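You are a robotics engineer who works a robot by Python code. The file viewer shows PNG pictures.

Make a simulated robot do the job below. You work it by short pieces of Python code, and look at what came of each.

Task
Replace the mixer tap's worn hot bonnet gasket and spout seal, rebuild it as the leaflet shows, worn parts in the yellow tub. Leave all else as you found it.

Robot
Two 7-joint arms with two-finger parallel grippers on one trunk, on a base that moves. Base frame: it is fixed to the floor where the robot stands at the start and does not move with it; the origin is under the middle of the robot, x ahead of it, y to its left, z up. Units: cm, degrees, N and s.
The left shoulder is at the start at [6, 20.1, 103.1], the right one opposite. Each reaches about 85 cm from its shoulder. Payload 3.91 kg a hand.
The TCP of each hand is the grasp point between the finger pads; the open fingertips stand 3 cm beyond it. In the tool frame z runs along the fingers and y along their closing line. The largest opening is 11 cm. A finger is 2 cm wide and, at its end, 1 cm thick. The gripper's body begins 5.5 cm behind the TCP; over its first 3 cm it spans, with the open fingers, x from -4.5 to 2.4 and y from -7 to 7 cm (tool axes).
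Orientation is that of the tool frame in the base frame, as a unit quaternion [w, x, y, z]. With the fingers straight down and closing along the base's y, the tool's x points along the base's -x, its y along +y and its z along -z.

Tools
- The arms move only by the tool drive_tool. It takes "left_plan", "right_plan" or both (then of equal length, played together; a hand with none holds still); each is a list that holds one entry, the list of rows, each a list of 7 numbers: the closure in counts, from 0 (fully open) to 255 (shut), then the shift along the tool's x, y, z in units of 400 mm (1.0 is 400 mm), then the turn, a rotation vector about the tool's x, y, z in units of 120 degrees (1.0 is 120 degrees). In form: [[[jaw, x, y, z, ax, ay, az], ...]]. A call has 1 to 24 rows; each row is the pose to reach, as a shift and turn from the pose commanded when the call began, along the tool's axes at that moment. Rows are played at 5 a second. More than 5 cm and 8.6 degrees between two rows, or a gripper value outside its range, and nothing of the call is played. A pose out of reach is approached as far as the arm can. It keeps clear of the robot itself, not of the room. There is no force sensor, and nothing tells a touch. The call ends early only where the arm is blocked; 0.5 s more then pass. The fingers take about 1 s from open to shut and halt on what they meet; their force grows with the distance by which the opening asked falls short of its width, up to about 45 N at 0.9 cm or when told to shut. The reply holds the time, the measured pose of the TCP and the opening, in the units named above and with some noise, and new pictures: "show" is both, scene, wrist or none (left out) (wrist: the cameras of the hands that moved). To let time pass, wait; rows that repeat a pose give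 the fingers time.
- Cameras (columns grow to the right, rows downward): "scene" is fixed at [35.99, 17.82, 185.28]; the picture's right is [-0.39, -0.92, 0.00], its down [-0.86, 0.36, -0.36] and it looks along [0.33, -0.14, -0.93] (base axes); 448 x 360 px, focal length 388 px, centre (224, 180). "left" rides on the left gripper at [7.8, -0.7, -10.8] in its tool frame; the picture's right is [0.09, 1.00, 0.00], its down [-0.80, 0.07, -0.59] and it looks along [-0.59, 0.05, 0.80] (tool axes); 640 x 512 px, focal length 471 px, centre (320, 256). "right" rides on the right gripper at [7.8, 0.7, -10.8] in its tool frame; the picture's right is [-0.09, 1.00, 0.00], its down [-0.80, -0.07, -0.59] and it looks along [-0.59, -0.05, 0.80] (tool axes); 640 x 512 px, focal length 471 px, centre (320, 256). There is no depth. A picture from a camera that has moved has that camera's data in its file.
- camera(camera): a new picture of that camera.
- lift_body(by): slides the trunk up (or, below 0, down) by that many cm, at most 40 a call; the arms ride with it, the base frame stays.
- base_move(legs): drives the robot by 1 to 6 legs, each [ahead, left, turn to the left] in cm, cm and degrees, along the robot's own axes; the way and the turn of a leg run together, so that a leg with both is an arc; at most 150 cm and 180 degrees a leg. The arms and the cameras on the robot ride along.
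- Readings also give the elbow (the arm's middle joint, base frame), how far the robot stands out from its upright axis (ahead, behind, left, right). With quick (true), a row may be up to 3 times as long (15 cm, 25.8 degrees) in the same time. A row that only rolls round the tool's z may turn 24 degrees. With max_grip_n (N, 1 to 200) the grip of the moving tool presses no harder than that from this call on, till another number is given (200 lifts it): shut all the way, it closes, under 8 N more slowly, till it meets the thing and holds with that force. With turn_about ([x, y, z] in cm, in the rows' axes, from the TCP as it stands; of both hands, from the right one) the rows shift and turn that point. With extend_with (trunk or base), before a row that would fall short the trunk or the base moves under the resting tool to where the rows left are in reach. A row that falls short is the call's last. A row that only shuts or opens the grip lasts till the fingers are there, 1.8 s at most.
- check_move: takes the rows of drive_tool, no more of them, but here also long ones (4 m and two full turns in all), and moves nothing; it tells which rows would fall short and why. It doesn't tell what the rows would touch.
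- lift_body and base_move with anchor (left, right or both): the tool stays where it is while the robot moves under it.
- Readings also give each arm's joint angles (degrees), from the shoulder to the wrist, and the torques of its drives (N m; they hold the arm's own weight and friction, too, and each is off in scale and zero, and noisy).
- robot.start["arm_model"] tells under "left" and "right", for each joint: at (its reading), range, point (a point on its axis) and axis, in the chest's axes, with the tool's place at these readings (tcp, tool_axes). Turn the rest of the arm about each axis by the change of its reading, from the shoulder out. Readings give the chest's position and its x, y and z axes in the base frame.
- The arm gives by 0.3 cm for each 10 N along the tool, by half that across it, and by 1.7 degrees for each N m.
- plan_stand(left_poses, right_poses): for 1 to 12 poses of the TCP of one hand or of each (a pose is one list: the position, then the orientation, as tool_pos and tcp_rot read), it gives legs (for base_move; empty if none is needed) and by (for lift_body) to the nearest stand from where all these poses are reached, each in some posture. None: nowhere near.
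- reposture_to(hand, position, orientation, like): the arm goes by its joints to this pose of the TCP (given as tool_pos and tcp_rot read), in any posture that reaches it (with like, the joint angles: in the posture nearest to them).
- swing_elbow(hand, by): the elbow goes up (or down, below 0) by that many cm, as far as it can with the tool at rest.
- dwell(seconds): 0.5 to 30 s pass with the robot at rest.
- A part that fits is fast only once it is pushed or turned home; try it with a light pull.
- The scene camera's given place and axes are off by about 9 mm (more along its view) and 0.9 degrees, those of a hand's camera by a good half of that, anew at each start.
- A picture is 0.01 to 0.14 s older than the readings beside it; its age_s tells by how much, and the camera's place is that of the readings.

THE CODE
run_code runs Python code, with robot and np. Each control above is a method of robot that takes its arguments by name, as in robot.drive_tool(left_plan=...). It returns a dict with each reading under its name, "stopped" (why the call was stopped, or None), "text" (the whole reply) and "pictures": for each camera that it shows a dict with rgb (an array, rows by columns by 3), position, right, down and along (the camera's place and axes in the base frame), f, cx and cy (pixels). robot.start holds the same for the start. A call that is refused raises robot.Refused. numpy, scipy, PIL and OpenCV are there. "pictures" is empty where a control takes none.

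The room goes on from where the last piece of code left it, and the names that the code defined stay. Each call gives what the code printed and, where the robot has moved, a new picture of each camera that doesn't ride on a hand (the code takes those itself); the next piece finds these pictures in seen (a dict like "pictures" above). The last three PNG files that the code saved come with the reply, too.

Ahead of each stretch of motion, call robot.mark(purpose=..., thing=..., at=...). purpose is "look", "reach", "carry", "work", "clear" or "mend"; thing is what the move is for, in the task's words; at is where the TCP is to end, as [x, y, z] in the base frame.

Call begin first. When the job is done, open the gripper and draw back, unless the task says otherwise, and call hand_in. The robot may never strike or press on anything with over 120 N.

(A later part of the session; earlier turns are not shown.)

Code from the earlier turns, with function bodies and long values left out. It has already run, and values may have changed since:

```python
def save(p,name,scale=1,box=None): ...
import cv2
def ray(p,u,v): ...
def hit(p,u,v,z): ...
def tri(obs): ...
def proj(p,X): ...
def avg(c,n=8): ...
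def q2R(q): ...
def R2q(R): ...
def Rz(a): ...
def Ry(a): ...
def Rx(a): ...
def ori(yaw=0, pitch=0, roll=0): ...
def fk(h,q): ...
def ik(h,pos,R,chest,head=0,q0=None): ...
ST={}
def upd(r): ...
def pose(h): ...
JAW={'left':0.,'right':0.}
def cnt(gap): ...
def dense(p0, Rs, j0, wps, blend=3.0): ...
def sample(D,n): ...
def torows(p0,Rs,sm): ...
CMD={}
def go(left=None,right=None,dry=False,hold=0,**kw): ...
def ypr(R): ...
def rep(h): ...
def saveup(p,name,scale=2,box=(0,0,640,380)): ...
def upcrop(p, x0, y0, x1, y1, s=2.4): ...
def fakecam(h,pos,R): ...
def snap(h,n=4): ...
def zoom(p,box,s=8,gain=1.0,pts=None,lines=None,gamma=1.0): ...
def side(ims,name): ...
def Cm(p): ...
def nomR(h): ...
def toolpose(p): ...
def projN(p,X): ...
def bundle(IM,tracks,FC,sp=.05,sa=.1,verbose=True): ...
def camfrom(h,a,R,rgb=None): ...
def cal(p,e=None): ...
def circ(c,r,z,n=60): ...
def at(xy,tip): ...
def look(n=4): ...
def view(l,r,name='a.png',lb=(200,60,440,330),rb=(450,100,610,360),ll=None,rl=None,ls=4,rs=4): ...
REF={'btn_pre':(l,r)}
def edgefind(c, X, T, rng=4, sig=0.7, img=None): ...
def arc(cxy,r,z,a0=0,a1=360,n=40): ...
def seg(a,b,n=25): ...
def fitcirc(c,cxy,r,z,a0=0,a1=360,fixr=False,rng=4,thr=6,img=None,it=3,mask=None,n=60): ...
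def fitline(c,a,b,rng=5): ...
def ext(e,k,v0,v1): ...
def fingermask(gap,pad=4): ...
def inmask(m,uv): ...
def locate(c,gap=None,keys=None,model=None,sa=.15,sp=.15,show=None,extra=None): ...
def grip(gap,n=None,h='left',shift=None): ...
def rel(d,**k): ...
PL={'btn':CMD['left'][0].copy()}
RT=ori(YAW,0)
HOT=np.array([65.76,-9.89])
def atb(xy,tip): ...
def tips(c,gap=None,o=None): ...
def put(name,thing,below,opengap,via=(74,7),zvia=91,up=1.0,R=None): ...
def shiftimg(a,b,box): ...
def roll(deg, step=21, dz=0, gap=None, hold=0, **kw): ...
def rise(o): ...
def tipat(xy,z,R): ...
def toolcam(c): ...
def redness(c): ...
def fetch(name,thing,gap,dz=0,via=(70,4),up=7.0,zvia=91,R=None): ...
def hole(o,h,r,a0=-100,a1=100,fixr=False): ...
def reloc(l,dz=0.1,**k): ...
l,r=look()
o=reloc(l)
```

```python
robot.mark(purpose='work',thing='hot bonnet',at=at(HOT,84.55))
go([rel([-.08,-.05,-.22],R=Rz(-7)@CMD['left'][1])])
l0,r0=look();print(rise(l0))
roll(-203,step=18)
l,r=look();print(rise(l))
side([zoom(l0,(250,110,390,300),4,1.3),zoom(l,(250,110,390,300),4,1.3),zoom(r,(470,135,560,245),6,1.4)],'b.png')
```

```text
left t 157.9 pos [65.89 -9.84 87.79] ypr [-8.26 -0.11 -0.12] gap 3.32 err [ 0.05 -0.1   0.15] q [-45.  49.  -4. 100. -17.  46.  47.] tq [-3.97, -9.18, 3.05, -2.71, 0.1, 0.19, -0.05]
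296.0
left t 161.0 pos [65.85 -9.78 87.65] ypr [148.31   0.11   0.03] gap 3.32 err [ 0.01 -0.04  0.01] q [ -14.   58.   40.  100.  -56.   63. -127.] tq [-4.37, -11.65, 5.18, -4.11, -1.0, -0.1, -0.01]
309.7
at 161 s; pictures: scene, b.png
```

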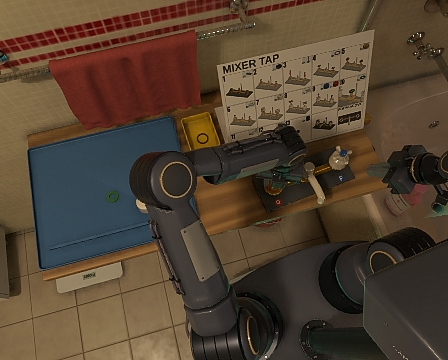

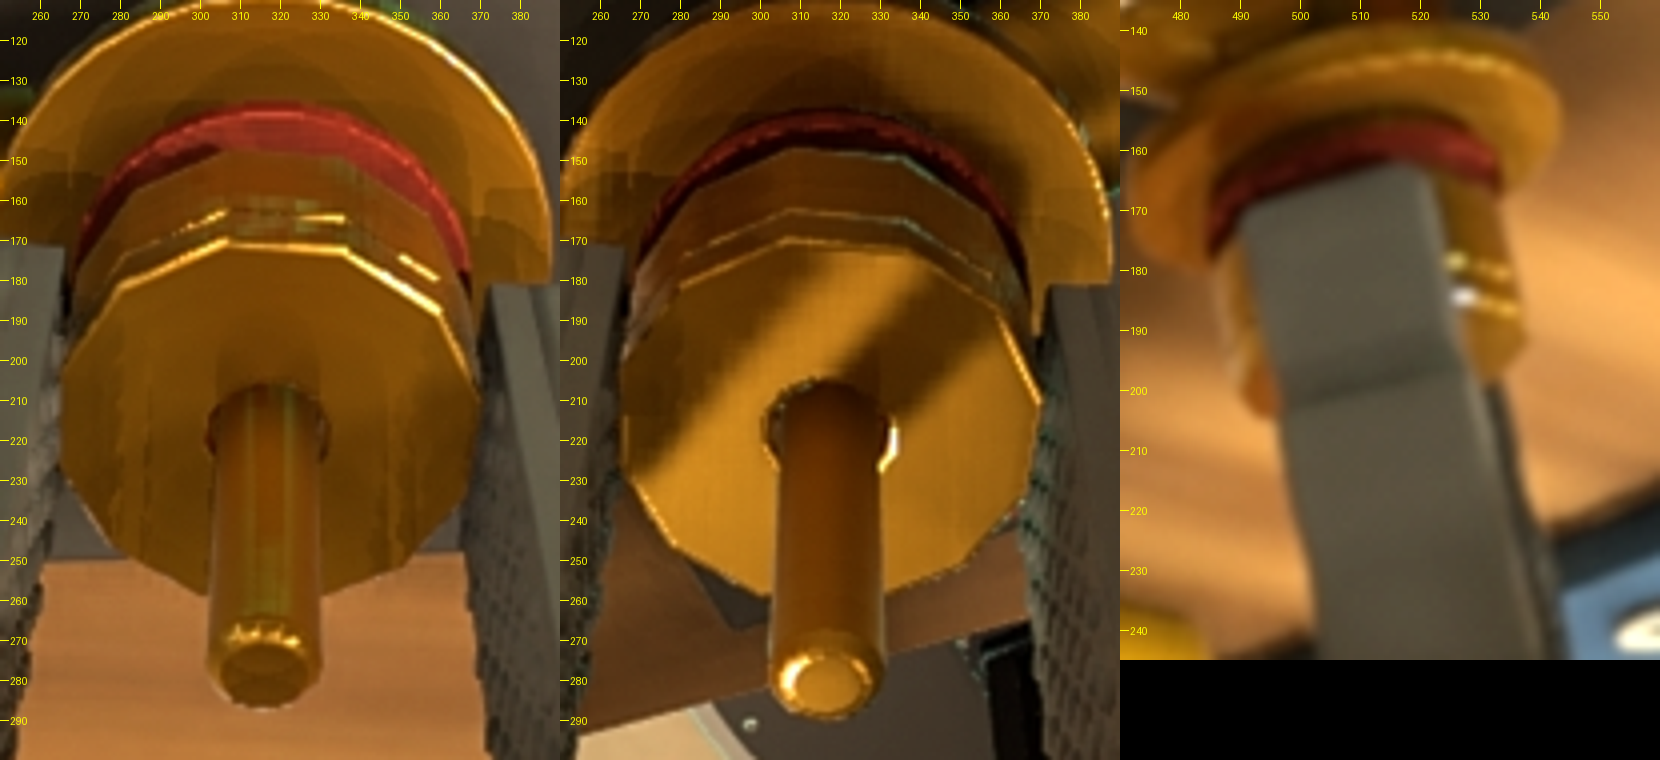

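```python
def tiprow(c):
    g=cv2.GaussianBlur(c['rgb'].astype(np.float32),(0,0),.6)[:,312:321].mean(1);d=np.linalg.norm(g[2:]-g[:-2],axis=1);return d
ims=[]
for k in range(2):
    grip(4.7)
    go([dict(p=[65.76,-9.8,87.68],R=Rz(7)@CMD['left'][1])])
    roll(323)
    grip(0,40)
    l0,r0=look()
    go([rel([0,0,-.12],R=Rz(-7)@CMD['left'][1])])
    roll(-323,step=18)
    l,r=look();ims+=[zoom(l0,(255,120,385,310),3,1.3),zoom(l,(255,120,385,310),3,1.3)]
side(ims,'b.png')
```

```text
left t 161.9 pos [65.99 -9.83 87.48] ypr [148.31  -0.     0.  ] gap 4.76 err [ 0.15 -0.09 -0.16] q [ -14.   58.   40.  100.  -56.   63. -128.] tq [-5.77, -10.9, 7.46, -3.99, 0.07, 0.16, -0.03]
left t 162.4 pos [ 65.81 -10.02  87.56] ypr [155.18  -0.2   -0.16] gap 4.76 err [ 0.05 -0.22 -0.12] q [ -15.   57.   39.  100.  -56.   62. -121.] tq [-5.59, -11.95, 6.89, -3.46, -0.18, 0.04, -0.01]
left t 166.2 pos [ 65.79 -10.16  87.42] ypr [118.66   0.14   0.22] gap 4.76 err [ 0.03 -0.36 -0.26] q [-67.  56. -35. 100.  19.  46. 146.] tq [-3.83, -10.77, -1.81, -4.59, -0.14, 0.04, -0.02]
left t 167.2 pos [ 65.77 -10.04  87.58] ypr [118.41  -0.24  -0.27] gap 3.32 err [ 0.01 -0.24 -0.1 ] q [-67.  56. -35. 100.  19.  45. 146.] tq [-5.18, -9.95, -0.03, -5.51, 0.69, 0.05, 0.04]
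left t 167.9 pos [ 65.76 -10.04  87.58] ypr [111.6   -0.22  -0.29] gap 3.32 err [ 0.   -0.24  0.02] q [-66.  54. -32. 100.  16.  45. 141.] tq [-4.31, -10.5, 0.79, -3.86, 0.38, 0.58, 0.0]
left t 172.0 pos [65.91 -9.89 87.54] ypr [148.42  -0.08  -0.14] gap 3.32 err [ 0.15 -0.09 -0.02] q [ -14.   58.   40.  100.  -56.   62. -127.] tq [-5.53, -11.98, 8.08, -3.87, -0.19, -0.32, 0.02]
left t 172.5 pos [65.91 -9.97 87.52] ypr [148.31   0.03  -0.11] gap 4.72 err [ 0.15 -0.17 -0.04] q [ -14.   58.   40.  100.  -56.   63. -127.] tq [-5.7, -11.5, 7.35, -3.88, 0.0, 0.19, 0.0]
left t 173.2 pos [65.76 -9.86 87.58] ypr [155.4    0.06   0.25] gap 4.72 err [ 0.   -0.06 -0.1 ] q [ -14.   57.   39.  100.  -55.   62. -121.] tq [-5.76, -12.02, 6.81, -4.0, -0.07, 0.18, 0.01]
left t 176.9 pos [65.86 -9.93 87.44] ypr [118.66  -0.24  -0.27] gap 4.72 err [ 0.1  -0.13 -0.24] q [-66.  55. -34. 101.  18.  45. 147.] tq [-4.02, -10.73, -1.49, -4.8, 0.05, 0.18, 0.02]
left t 177.8 pos [65.9  -9.95 87.48] ypr [118.31  -0.14  -0.22] gap 3.34 err [ 0.14 -0.15 -0.2 ] q [-66.  55. -34. 100.  17.  45. 147.] tq [-4.35, -10.06, 0.26, -5.17, 0.4, 0.23, 0.04]
left t 178.4 pos [65.89 -9.95 87.48] ypr [111.6   -0.13  -0.22] gap 3.34 err [ 0.13 -0.15 -0.08] q [-65.  54. -32. 100.  15.  45. 142.] tq [-4.28, -9.51, 1.53, -3.28, 0.51, 0.44, 0.0]
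left t 182.5 pos [65.83 -9.99 87.38] ypr [148.2   -0.11  -0.03] gap 3.34 err [ 0.07 -0.19 -0.18] q [ -14.   58.   40.  100.  -56.   63. -127.] tq [-6.25, -11.91, 8.87, -3.98, -0.28, -0.23, -0.01]
at 182 s; pictures: scene, b.png
```

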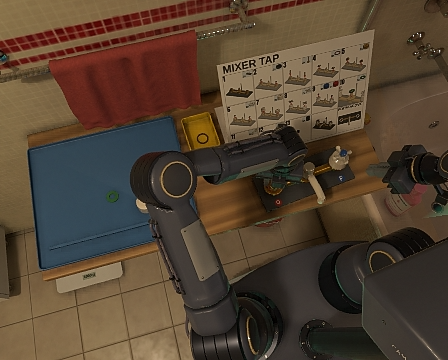

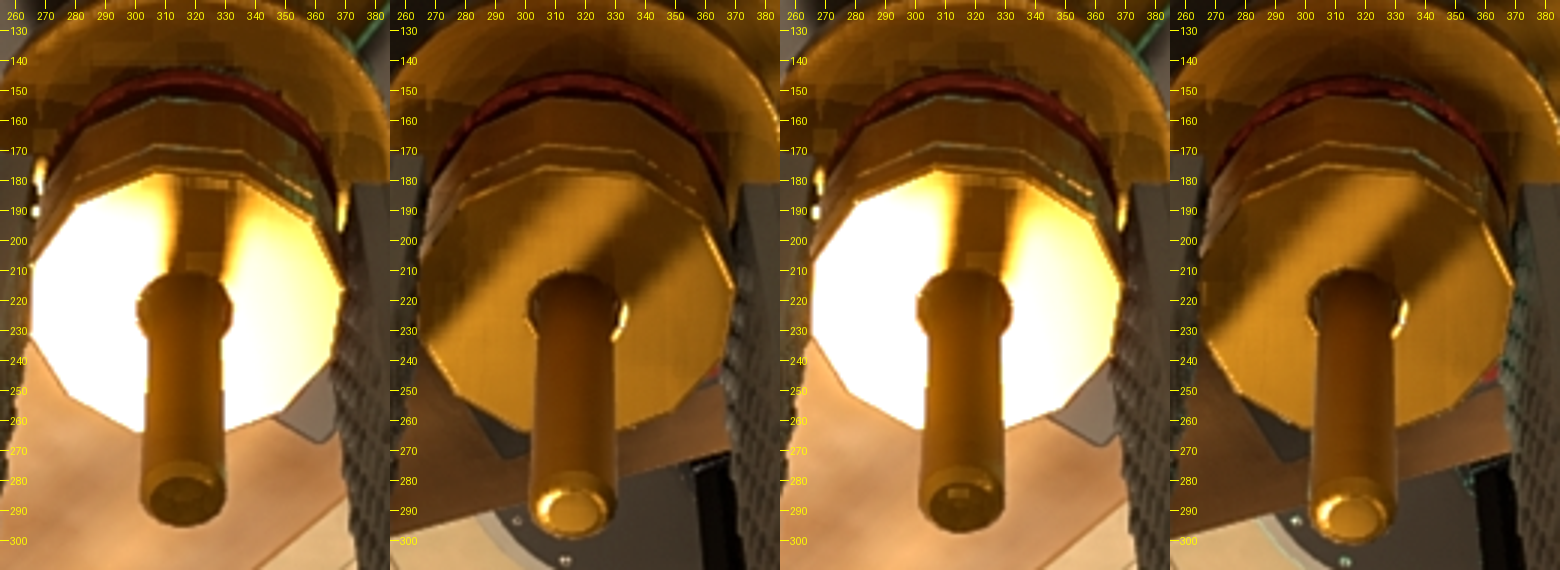

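```python
grip(4.7)
go([dict(p=[65.76,-9.8,87.6],R=Rz(7)@CMD['left'][1])])
roll(293)
grip(0,40)
l0,r0=look()
go([rel([0,0,-.08],R=Rz(-7)@CMD['left'][1])])
roll(-173,step=18)
l1,r1=look()
def rollstep(deg):
    a,R=CMD['left'];n=max(1,int(np.ceil(abs(deg)/8)))
    r=upd(robot.drive_tool(left_plan=[[[JAW['left'],0,0,0,0,0,-deg*(i+1)/n/120] for i in range(n)]]));CMD['left']=(a,Rz(deg)@R)
    if r['stopped']: print(r['stopped'])
    rep('left');return r
g0=ST['left_finger_gap'];tot=1050
for k in range(5):
    if abs(ST['left_joint torques'][6])>.25 or ST['left_finger_gap']>g0+.08: break
    rr=rollstep(-12);tot+=12
    if rr['stopped']: break
print(tot)
l,r=look();side([zoom(l1,(255,120,385,310),4,1.3),zoom(l,(255,120,385,310),4,1.3),zoom(r,(470,135,560,245),6,1.4)],'b.png')
```

```text
left t 183.2 pos [65.85 -9.98 87.44] ypr [148.2  -0.    0. ] gap 4.74 err [ 0.09 -0.18 -0.12] q [ -14.   58.   40.  100.  -56.   63. -127.] tq [-5.61, -11.47, 7.15, -3.55, 0.0, 0.21, 0.03]
left t 183.8 pos [65.9  -9.93 87.34] ypr [155.29   0.02  -0.11] gap 4.74 err [ 0.14 -0.13 -0.26] q [ -14.   57.   39.  100.  -55.   62. -121.] tq [-4.88, -12.03, 7.19, -3.25, -0.06, 0.09, 0.05]
left t 187.2 pos [65.71 -9.96 87.53] ypr [88.7  -0.16 -0.  ] gap 4.74 err [-0.05 -0.16 -0.07] q [-61.  53. -26. 100.   8.  44. 124.] tq [-4.14, -10.81, -0.52, -5.06, 0.0, 0.16, 0.01]
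left t 188.1 pos [65.81 -9.97 87.37] ypr [88.38 -0.    0.16] gap 3.34 err [ 0.05 -0.17 -0.23] q [-61.  53. -26. 100.   8.  44. 124.] tq [-5.25, -11.2, 0.23, -5.58, 0.26, 0.2, 0.02]
left t 188.7 pos [65.81 -9.97 87.37] ypr [81.56 -0.01  0.16] gap 3.35 err [ 0.05 -0.17 -0.15] q [-60.  52. -24. 100.   6.  44. 119.] tq [-4.71, -10.69, 1.67, -4.87, 0.28, -0.13, -0.02]
left t 191.2 pos [65.82 -9.91 87.36] ypr [-91.94  -0.     0.16] gap 3.35 err [ 0.06 -0.11 -0.16] q [-29.  51.  18. 100. -38.  51. -20.] tq [-4.88, -11.8, 6.01, -6.02, -0.15, -0.34, 0.0]
left t 191.9 pos [65.84 -9.92 87.36] ypr [-103.81   -0.09    0.07] gap 3.35 err [ 0.08 -0.12 -0.16] q [-27.  52.  20. 100. -40.  52. -30.] tq [-5.77, -11.24, 7.09, -6.45, -0.29, -0.42, 0.0]
left t 192.7 pos [65.85 -9.92 87.35] ypr [-115.58   -0.06   -0.1 ] gap 3.35 err [ 0.09 -0.12 -0.17] q [-26.  52.  23. 100. -42.  53. -41.] tq [-6.02, -11.09, 7.95, -4.71, 0.27, -0.46, -0.05]
left t 193.4 pos [65.86 -9.93 87.35] ypr [-127.54   -0.1     0.05] gap 3.35 err [ 0.1  -0.13 -0.17] q [-24.  53.  25. 100. -44.  54. -51.] tq [-6.75, -11.04, 8.51, -4.88, 0.08, -0.43, -0.18]
left t 194.1 pos [65.87 -9.98 87.3 ] ypr [-138.78   -0.08   -0.21] gap 3.36 err [ 0.11 -0.18 -0.22] q [-22.  53.  27. 100. -46.  56. -61.] tq [-6.59, -11.38, 8.54, -4.98, -0.52, -0.4, -0.46]
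1098
at 194 s; pictures: scene, b.png
```

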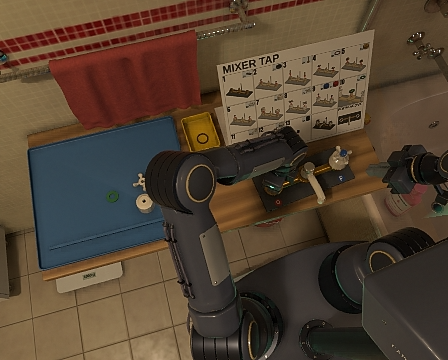

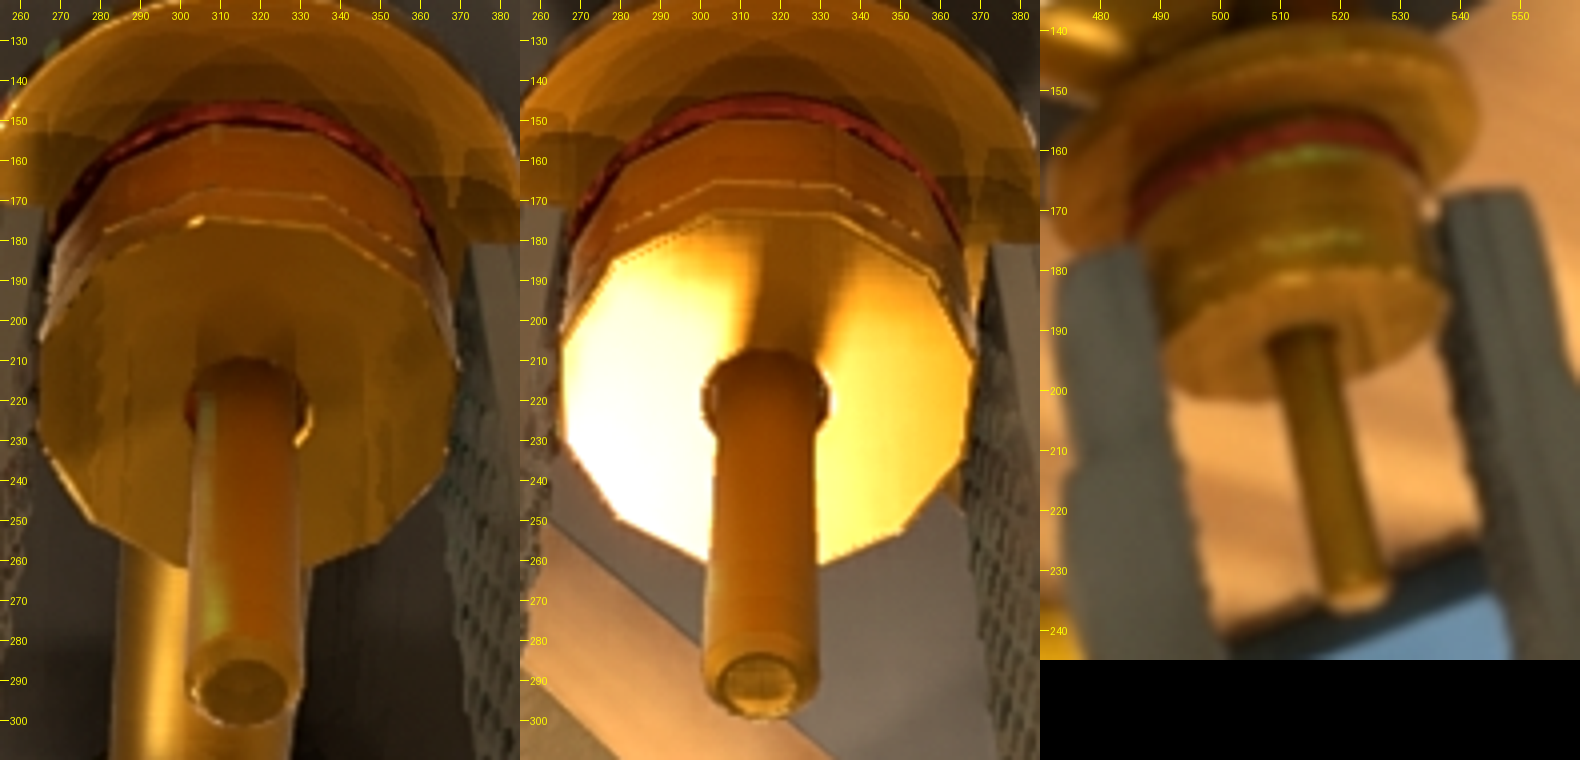

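```python
rollstep(-4)
l,r=look();REF['bonnet_tight']=(l,r)
robot.mark(purpose='clear',thing='hot bonnet',at=list(CMD['left'][0]+[0,0,7]))
grip(4.7)
p=PL['nut']+[0,0,0.02]
robot.mark(purpose='reach',thing='white stem ring',at=list(p))
go([rel([0,0,7],v=2,b=1.0,R=ori(-115)),dict(p=at((72,4),91.5),gap=3.2,b=7,R=ori(-55)),dict(p=p+[0,0,6.5],R=RT,b=2.5),dict(p=p+[0,0,2],v=2.6,b=0),dict(p=p+[0,0,.1],v=1.2)])
l2,r2=look()
print(shiftimg(REF['nut_put'][0],l2,(292,180,342,228)),shiftimg(REF['nut_put0'][0],l2,(295,180,340,228)))
side([zoom(l,(255,120,385,310),3,1.3),zoom(REF['nut_put0'][0],(250,150,390,260),4,1.2),zoom(l2,(250,150,390,260),4,1.2)],'a.png')
```

```text
left t 194.6 pos [65.83 -9.99 87.31] ypr [-142.66    0.22   -0.07] gap 3.41 err [ 0.07 -0.19 -0.21] q [-21.  54.  28. 100. -46.  56. -65.] tq [-6.72, -12.14, 6.7, -4.46, -0.63, -0.22, -0.39]
left t 195.7 pos [ 65.87 -10.02  87.31] ypr [-143.53    0.33   -0.11] gap 4.69 err [ 0.11 -0.22 -0.21] q [-21.  54.  28. 100. -47.  56. -65.] tq [-5.15, -11.22, 5.82, -4.19, -0.03, 0.17, 0.02]
left t 201.5 pos [80.13 15.72 82.73] ypr [-1.83 -0.11 -0.23] gap 3.2 err [ 0.13 -0.28 -0.14] q [ -6.  47.  -4.  92. -24.  44.  19.] tq [-6.31, -12.49, 3.44, -4.32, 0.02, 0.22, -0.02]
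[ 3.39 -3.09  0.98] [ 3.81 -1.84  0.84]
at 201 s; pictures: scene, a.png
```

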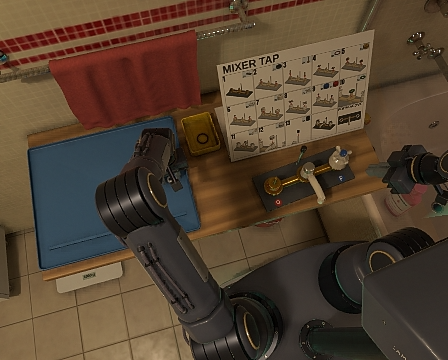

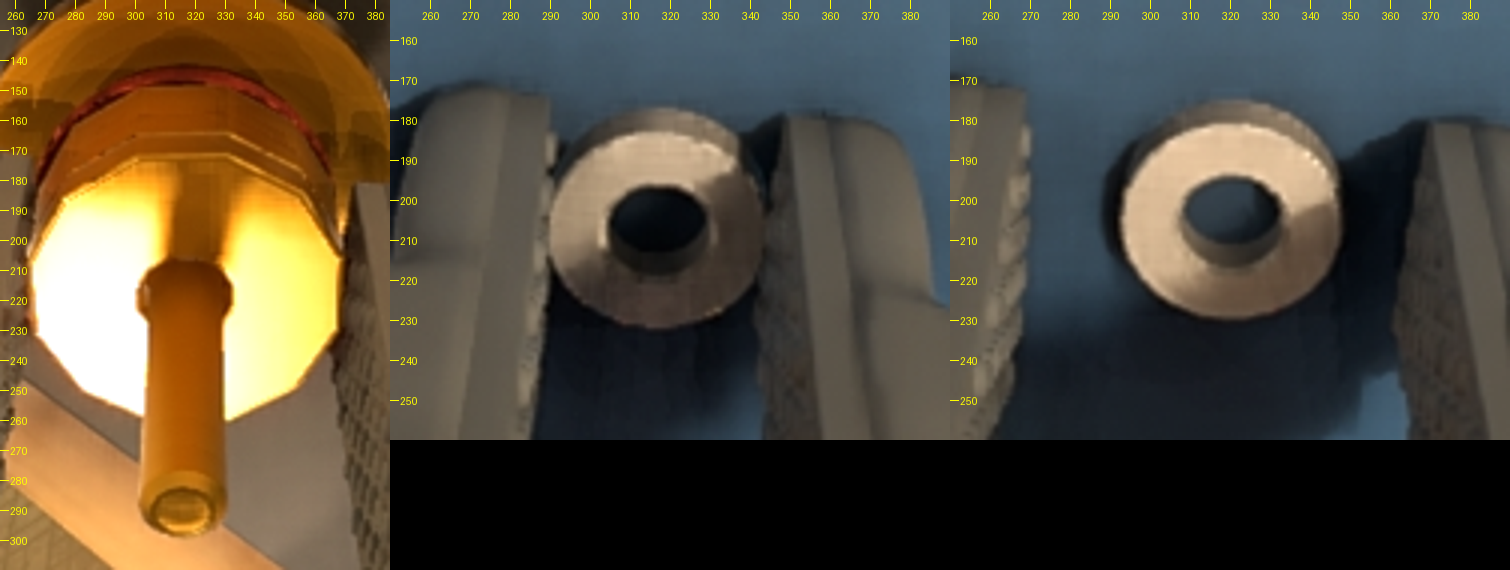

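```python
grip(0,15,shift=[0,.11,-.13])
la,_=look();print(shiftimg(REF['nut_put0'][0],la,(295,180,340,228)))
BIAS=np.array([.0,.2,-.03])
robot.mark(purpose='carry',thing='white stem ring',at=at(HOT,85.9))
go([rel([0,0,4],b=2,v=2.5),dict(p=at((70,1),92),b=7),dict(p=atb(HOT,92),b=1.2),dict(p=atb(HOT,89.7),v=1.2)])
l,r=look();o=locate(l);REF['nut_over']=(o,r)
for k in('nut_g','nut_up','nut_over'): oo=REF[k][0];print(k,oo['tp'],hole(oo,.46,.94,-60,60,True),hole(oo,.46,.94,0,360))
view(o,r,'b.png',lb=(270,140,370,250),rb=(490,200,560,270),ls=8,rs=10)
```

```text
left t 203.4 pos [80.14 15.78 82.47] ypr [-1.83 -0.11 -0.23] gap 1.81 err [ 0.14 -0.33 -0.27] q [ -5.  47.  -4.  92. -24.  44.  19.] tq [-6.21, -11.03, 2.49, -4.45, -0.03, 0.22, 0.0]
[ 0.1  -0.46  0.99]
left t 206.2 pos [65.67 -9.92 92.38] ypr [-1.72  0.   -0.23] gap 1.81 err [-0.09 -0.23 -0.29] q [-43.  44.   1.  99. -19.  53.  56.] tq [-3.84, -10.76, 2.78, -5.42, -0.06, 0.09, 0.01]
loc [65.59 -9.93 92.6 ] d [-0.17 -0.24 -0.07  0.02 -0.12 -0.32] inl 81 of 90 sd [0.02 0.02 0.01]
nut_g [65.72 -9.89 88.9 ] (array([65.64, -9.9 ,  0.94]), 0.25, 31) (array([65.67, -9.89,  0.92]), 0.35, 45)
nut_up [65.74 -9.82 93.14] (array([65.7 , -9.82,  0.94]), 0.13, 60) (array([65.74, -9.82,  0.91]), 0.21, 51)
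nut_over [65.59 -9.93 92.6 ] (array([65.54, -9.93,  0.94]), 0.13, 60) (array([65.58, -9.94,  0.91]), 0.2, 53)
at 206 s; pictures: scene, b.png
```

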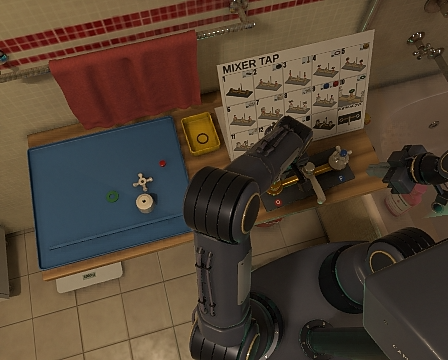

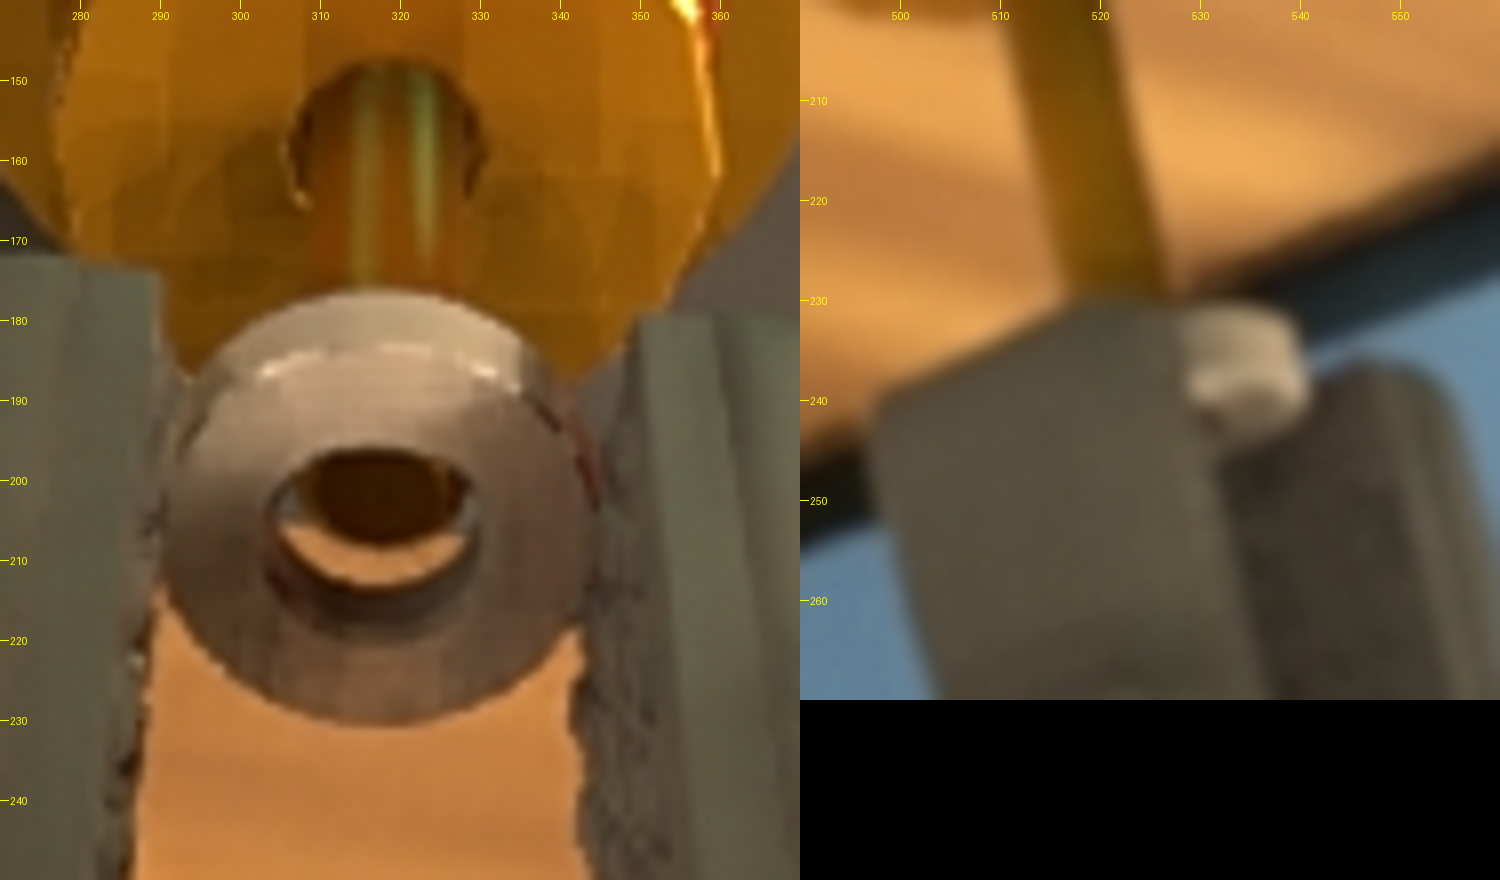

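```python
go([rel([.08,.035,-.05],v=.1,b=0),rel([.08,.035,-.75],v=.25)])
l,r=look();o=reloc(l);print(hole(o,.46,.94,0,360))
view(o,r,'b.png',lb=(270,140,370,250),rb=(490,200,560,270),ls=7,rs=8)
```

```text
left t 208.3 pos [66.01 -9.78 91.81] ypr [-1.72  0.12 -0.23] gap 1.81 err [ 0.17 -0.12 -0.11] q [-42.  44.   1.  99. -19.  52.  56.] tq [-4.05, -10.27, 2.75, -5.2, -0.1, 0.08, -0.01]
loc [65.91 -9.82 91.99] d [-0.04  0.03  0.11  0.16 -0.14 -0.17] inl 80 of 89 sd [0.02 0.02 0.01]
(array([65.89, -9.84,  0.91]), 0.24, 56)
at 208 s; pictures: scene, b.png
```

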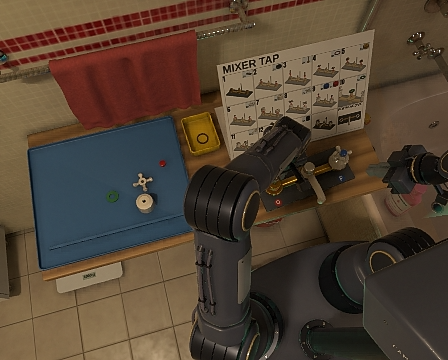

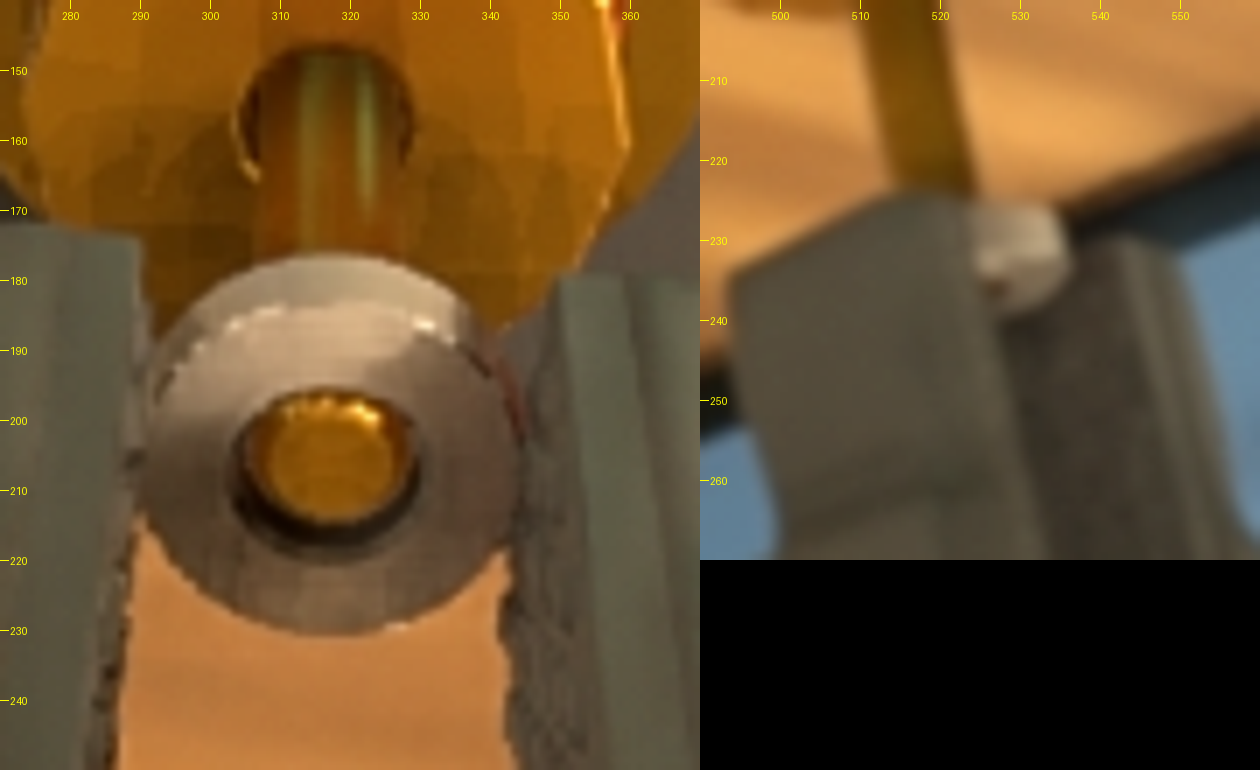

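```python
go([rel([-.05,-.03,-2.4],v=.8,b=0),rel([-.05,-.03,-3.3],v=.4)])
l,r=look();o=reloc(l);print(hole(o,.46,.94,0,360))
view(o,r,'b.png',lb=(250,120,390,280),rb=(470,140,560,245),ls=5,rs=7)
```

```text
left t 210.0 pos [65.71 -9.88 88.78] ypr [-1.72  0.12 -0.23] gap 1.81 err [-0.08 -0.2   0.16] q [-41.  48.   2. 100. -21.  48.  58.] tq [-4.98, -8.01, 2.39, -3.91, -0.01, -0.22, 0.06]
loc [65.8  -9.91 88.92] d [ 0.03 -0.01  0.06  0.21 -0.23 -0.04] inl 84 of 102 sd [0.01 0.01 0.01]
(array([65.74, -9.91,  0.92]), 0.29, 46)
at 210 s; pictures: scene, b.png
```

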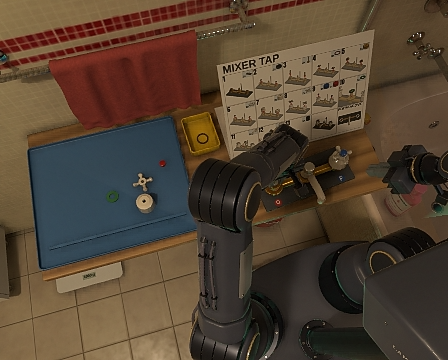

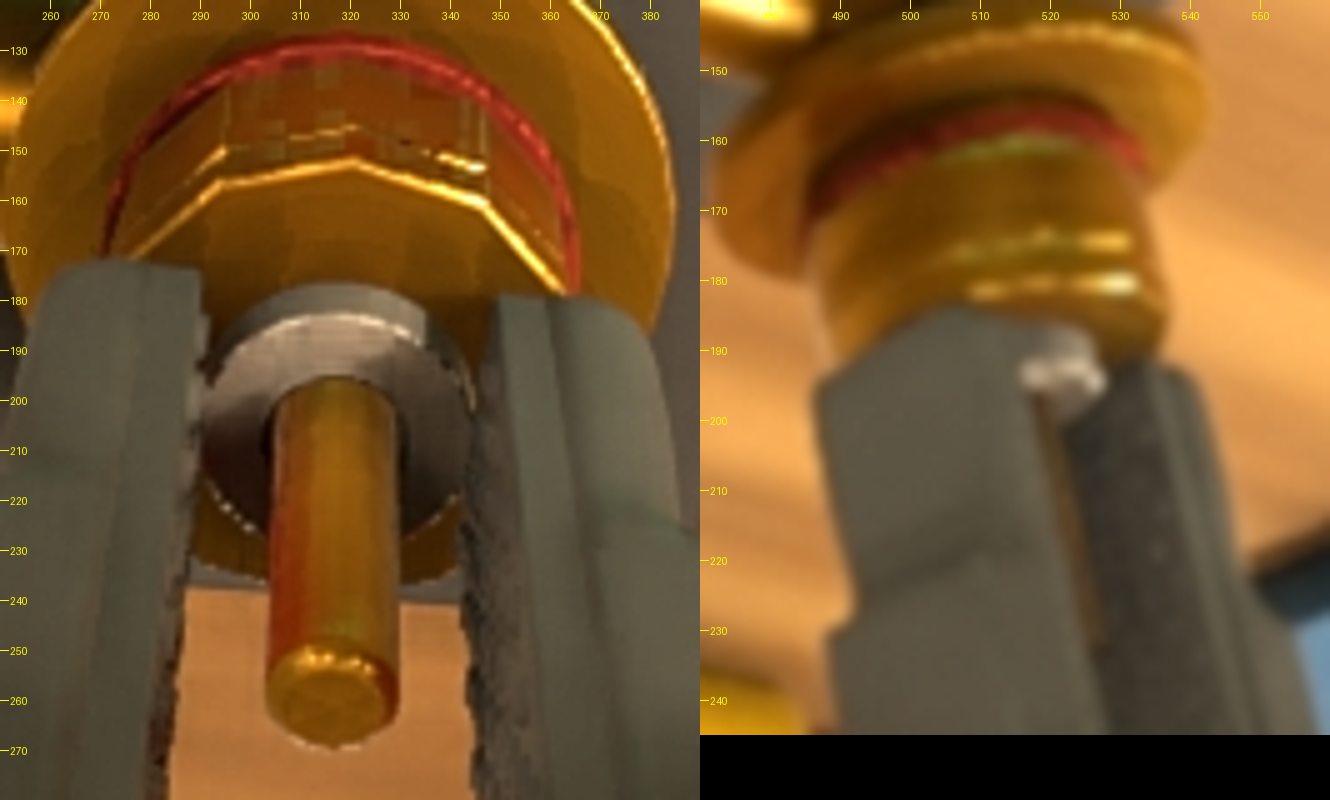

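```python
robot.mark(purpose='work',thing='white stem ring',at=list(CMD['left'][0]+[0,0,.42]))
l0=o
go([rel([0,0,.42],v=.25)])
l,r=look();o=reloc(l);print(shiftimg(l0,o,(290,125,345,165)),shiftimg(l0,o,(296,180,338,195)))
view(o,r,'b.png',lb=(250,120,390,280),rb=(470,140,560,245),ls=5,rs=7)
```

```text
left t 210.7 pos [ 65.88 -10.01  88.81] ypr [-1.72  0.   -0.23] gap 1.81 err [ 0.09 -0.32 -0.23] q [-41.  48.   2. 100. -21.  48.  57.] tq [-4.82, -11.05, 3.35, -5.35, 0.02, 0.11, -0.01]
loc [65.78 -9.93 89.05] d [-0.08  0.02  0.16  0.15 -0.24  0.02] inl 88 of 103 sd [0.01 0.01 0.01]
[ 1.26 -1.    0.94] [-0.06 -0.05  0.99]
at 211 s; pictures: scene, b.png
```

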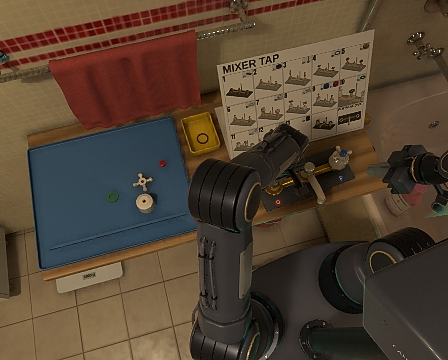

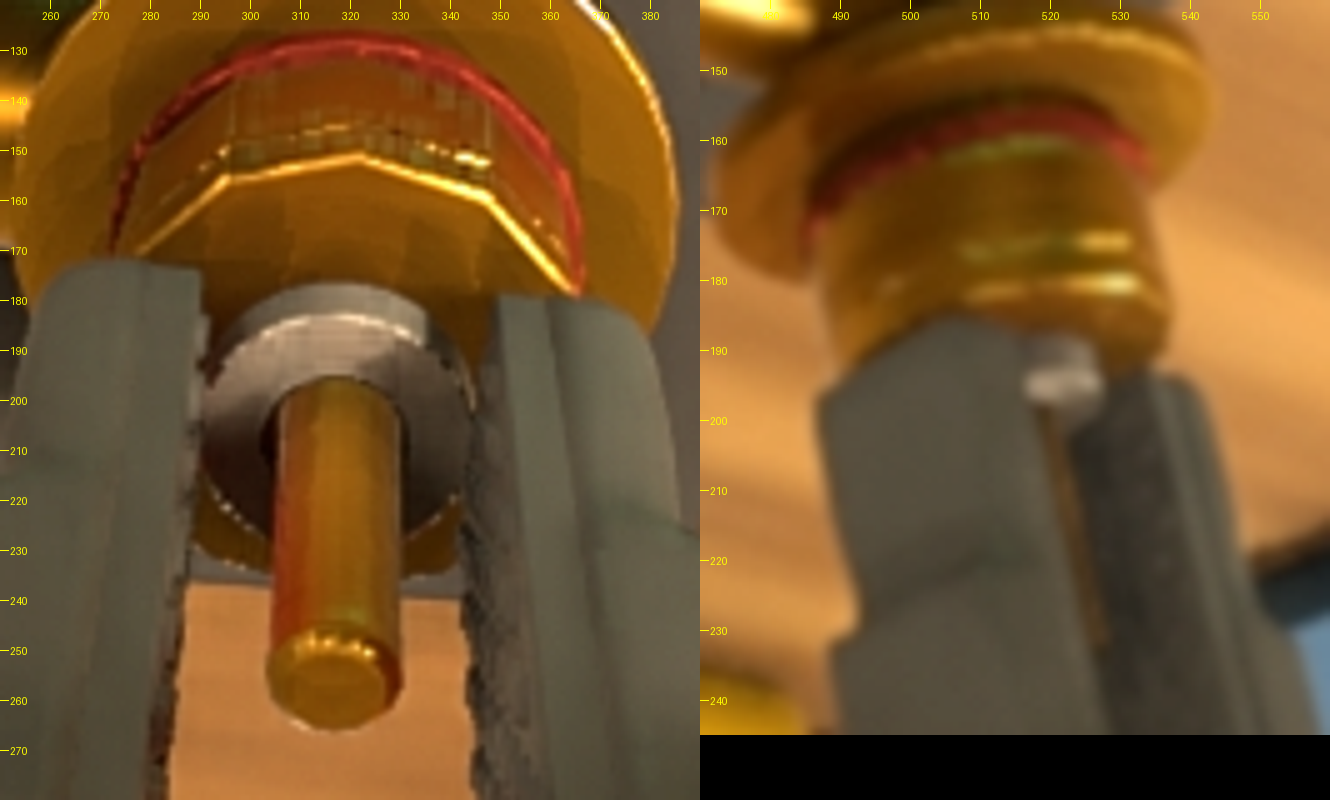

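```python
go([rel([0,0,-.4],v=.3)])
robot.mark(purpose='clear',thing='white stem ring',at=list(CMD['left'][0]+[0,0,6]))
grip(3.2)
l,r=look();o=reloc(l);REF['nut_seated']=(o,r);print(fitcirc(o,HOT,.92,86.35,-130,130,rng=4),fitcirc(REF['nut_pre'][0],HOT,.92,86.35,-130,130,rng=4))
l2,r2=fetch('bell','hot bell cover',6.2,dz=-.03,up=6,via=(70,6))
print(shiftimg(REF['bell_put'][0],l2,(280,195,350,275)),shiftimg(REF['bell_put0'][0],l2,(280,195,350,275)))
side([zoom(o,(255,120,385,280),4,1.3),zoom(REF['bell_put0'][0],(210,110,420,310),3,1.2),zoom(l2,(210,110,420,310),3,1.2)],'a.png')
```

```text
left t 211.4 pos [65.82 -9.85 88.74] ypr [-1.72  0.12 -0.34] gap 1.81 err [ 0.03 -0.16  0.1 ] q [-41.  48.   2. 100. -21.  48.  58.] tq [-3.84, -8.48, 1.86, -2.48, -0.04, 0.19, 0.03]
left t 212.2 pos [65.85 -9.9  88.62] ypr [-1.72  0.12 -0.34] gap 3.17 err [ 0.06 -0.21 -0.02] q [-41.  48.   1. 100. -21.  48.  58.] tq [-3.43, -9.81, 1.96, -3.67, -0.28, 0.31, -0.01]
loc [65.8  -9.92 88.79] d [-0.03 -0.02  0.1   0.19 -0.06 -0.05] inl 83 of 99 sd [0.01 0.01 0.01]
(array([65.8 , -9.89,  0.95]), 0.21, 49) (array([65.74, -9.89,  0.95]), 0.14, 47)
left t 216.4 pos [75.72 24.74 83.26] ypr [-1.83 -0.22 -0.35] gap 6.17 err [ 0.22 -0.26 -0.29] q [  3.  38.  -8. 102. -23.  40.   7.] tq [-5.85, -11.25, 2.54, -3.84, -0.09, 0.04, 0.03]
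[-2.98 -0.2   1.  ] [-3.93 -0.6   0.99]
at 216 s; pictures: scene, a.png
```

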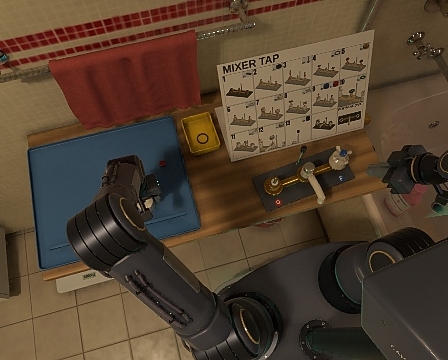

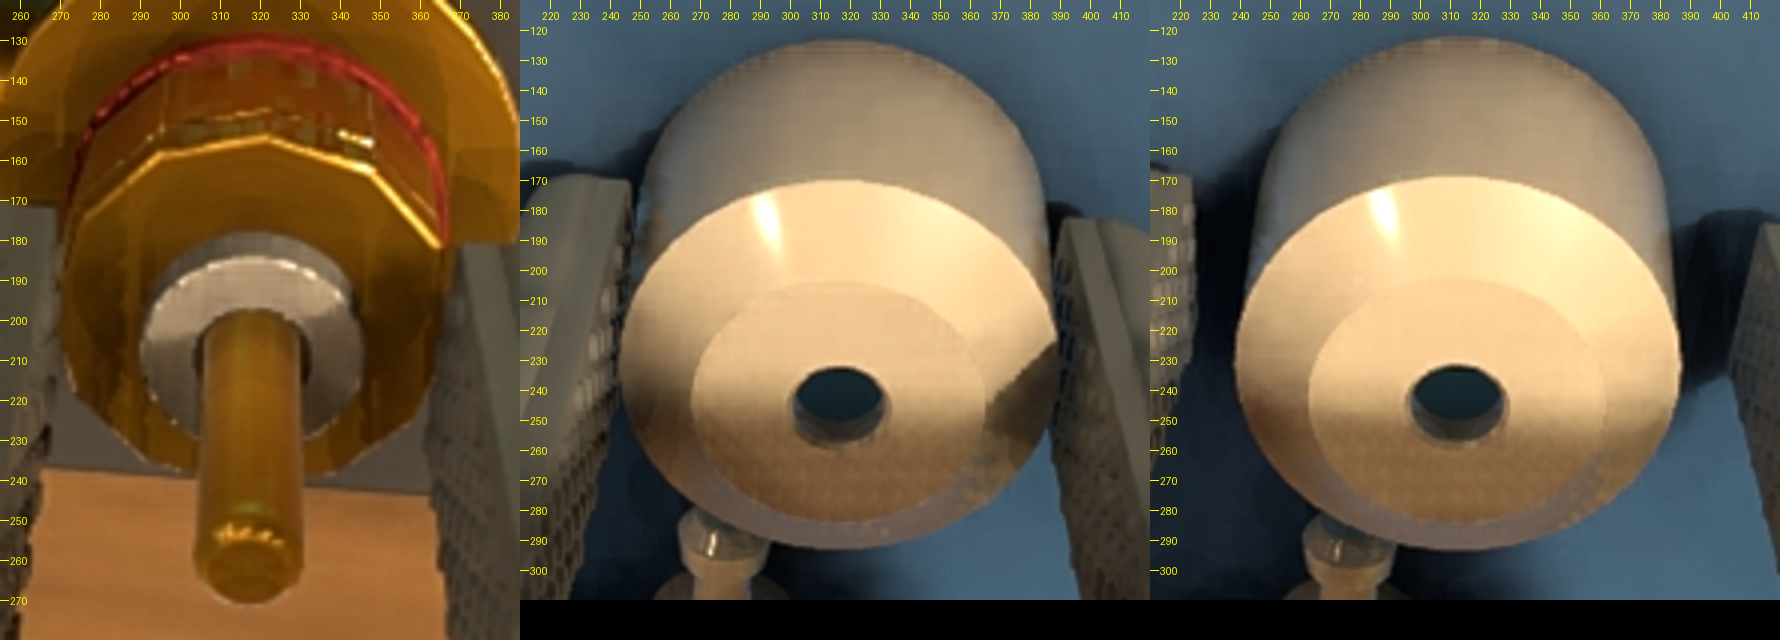

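```python
grip(0,25,shift=[0,-.1,0])
la,_=look();print(shiftimg(REF['bell_put0'][0],la,(280,195,350,275)))
BIAS=np.array([.03,.2,-.03])
robot.mark(purpose='carry',thing='hot bell cover',at=at(HOT,84.35))
go([rel([0,0,4.5],b=2,v=2.5),dict(p=at((70,4),92.5),b=7),dict(p=atb(HOT,92.5),b=1.2),dict(p=atb(HOT,87.3),v=1.6)])
l,r=look();o=locate(l);REF['bell_over']=(o,r)
for k in('bell_g','bell_up','bell_over'): oo=REF[k][0];print(k,oo['tp'],hole(oo,2.75,1.45,0,360),hole(oo,2.75,.5,0,360))
view(o,r,'b.png',lb=(260,190,380,300),rb=(470,170,580,280),ls=7,rs=7)
```

```text
left t 218.1 pos [75.59 24.67 83.17] ypr [-1.83 -0.    0.  ] gap 4.69 err [ 0.09 -0.23 -0.38] q [  3.  38.  -8. 102. -23.  40.   8.] tq [-5.12, -11.11, 2.93, -4.67, 0.01, 0.22, -0.08]
[0.39 1.7  1.  ]
left t 222.0 pos [65.88 -9.89 90.23] ypr [-1.83 -0.    0.  ] gap 4.68 err [ 0.09 -0.2  -0.04] q [-42.  46.   2. 100. -21.  50.  57.] tq [-3.86, -11.05, 2.95, -5.18, -0.05, 0.15, -0.01]
loc [65.76 -9.89 90.32] d [-0.03 -0.2   0.05  0.13 -0.18 -0.31] inl 73 of 86 sd [0.02 0.02 0.01]
bell_g [65.8  -9.9  87.35] (array([65.73, -9.91,  1.44]), 0.13, 45) (array([65.74, -9.91,  0.51]), 0.13, 42)
bell_up [65.73 -9.85 94.05] (array([65.66, -9.86,  1.45]), 0.09, 51) (array([65.62, -9.86,  0.45]), 0.18, 51)
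bell_over [65.76 -9.89 90.32] (array([65.76, -9.88,  1.47]), 0.08, 46) (array([65.71, -9.89,  0.46]), 0.27, 57)
at 222 s; pictures: scene, b.png
```

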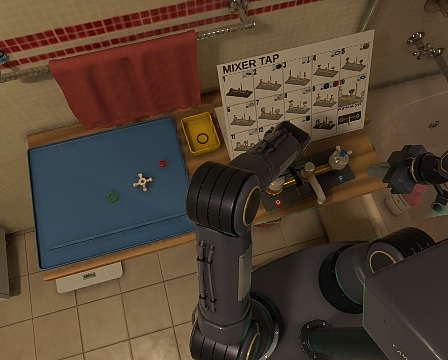

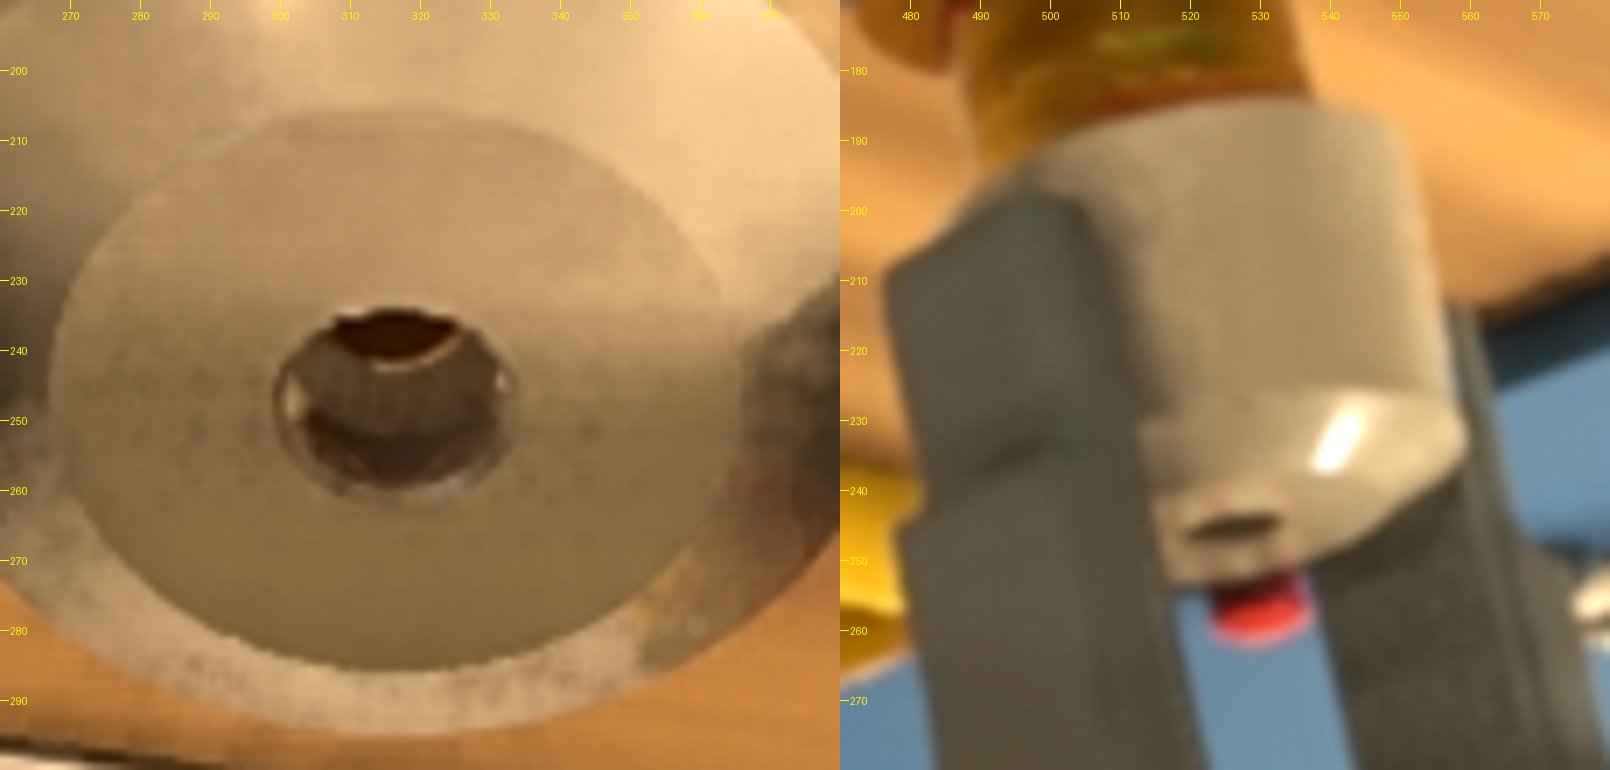

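```python
go([rel([0,0,-1.0],v=.35)])
l,r=look();o=reloc(l);o1=o
if o['tp'][2]<89.5:
    go([rel([0,0,-1.6],v=.8,b=0),rel([0,0,-2.3],v=.4)])
    l,r=look();o=reloc(l)
print(hole(o,2.75,1.45,0,360))
side([zoom(o1,(260,190,380,300),4,1.3),zoom(o,(230,90,410,320),3,1.3),zoom(r,(460,130,560,245),6,1.3)],'b.png')
```

```text
left t 223.1 pos [65.73 -9.8  89.09] ypr [-1.83 -0.    0.  ] gap 4.68 err [-0.06 -0.11 -0.18] q [-42.  47.   1. 100. -21.  48.  57.] tq [-4.83, -11.05, 2.85, -4.86, -0.09, 0.1, 0.06]
loc [65.79 -9.79 89.3 ] d [ 0.11 -0.09  0.08  0.21 -0.18 -0.07] inl 79 of 95 sd [0.01 0.02 0.01]
left t 224.2 pos [65.87 -9.79 87.03] ypr [-1.72  0.   -0.11] gap 4.68 err [ 0.08 -0.1   0.06] q [-42.  50.   1. 101. -22.  45.  58.] tq [-4.76, -9.44, 2.29, -4.58, 0.04, 0.03, 0.01]
loc [65.78 -9.87 87.24] d [-0.06 -0.05  0.11  0.11 -0.2  -0.04] inl 65 of 86 sd [0.01 0.01 0.01]
(array([65.76, -9.86,  1.47]), 0.1, 46)
at 224 s; pictures: scene, b.png
```

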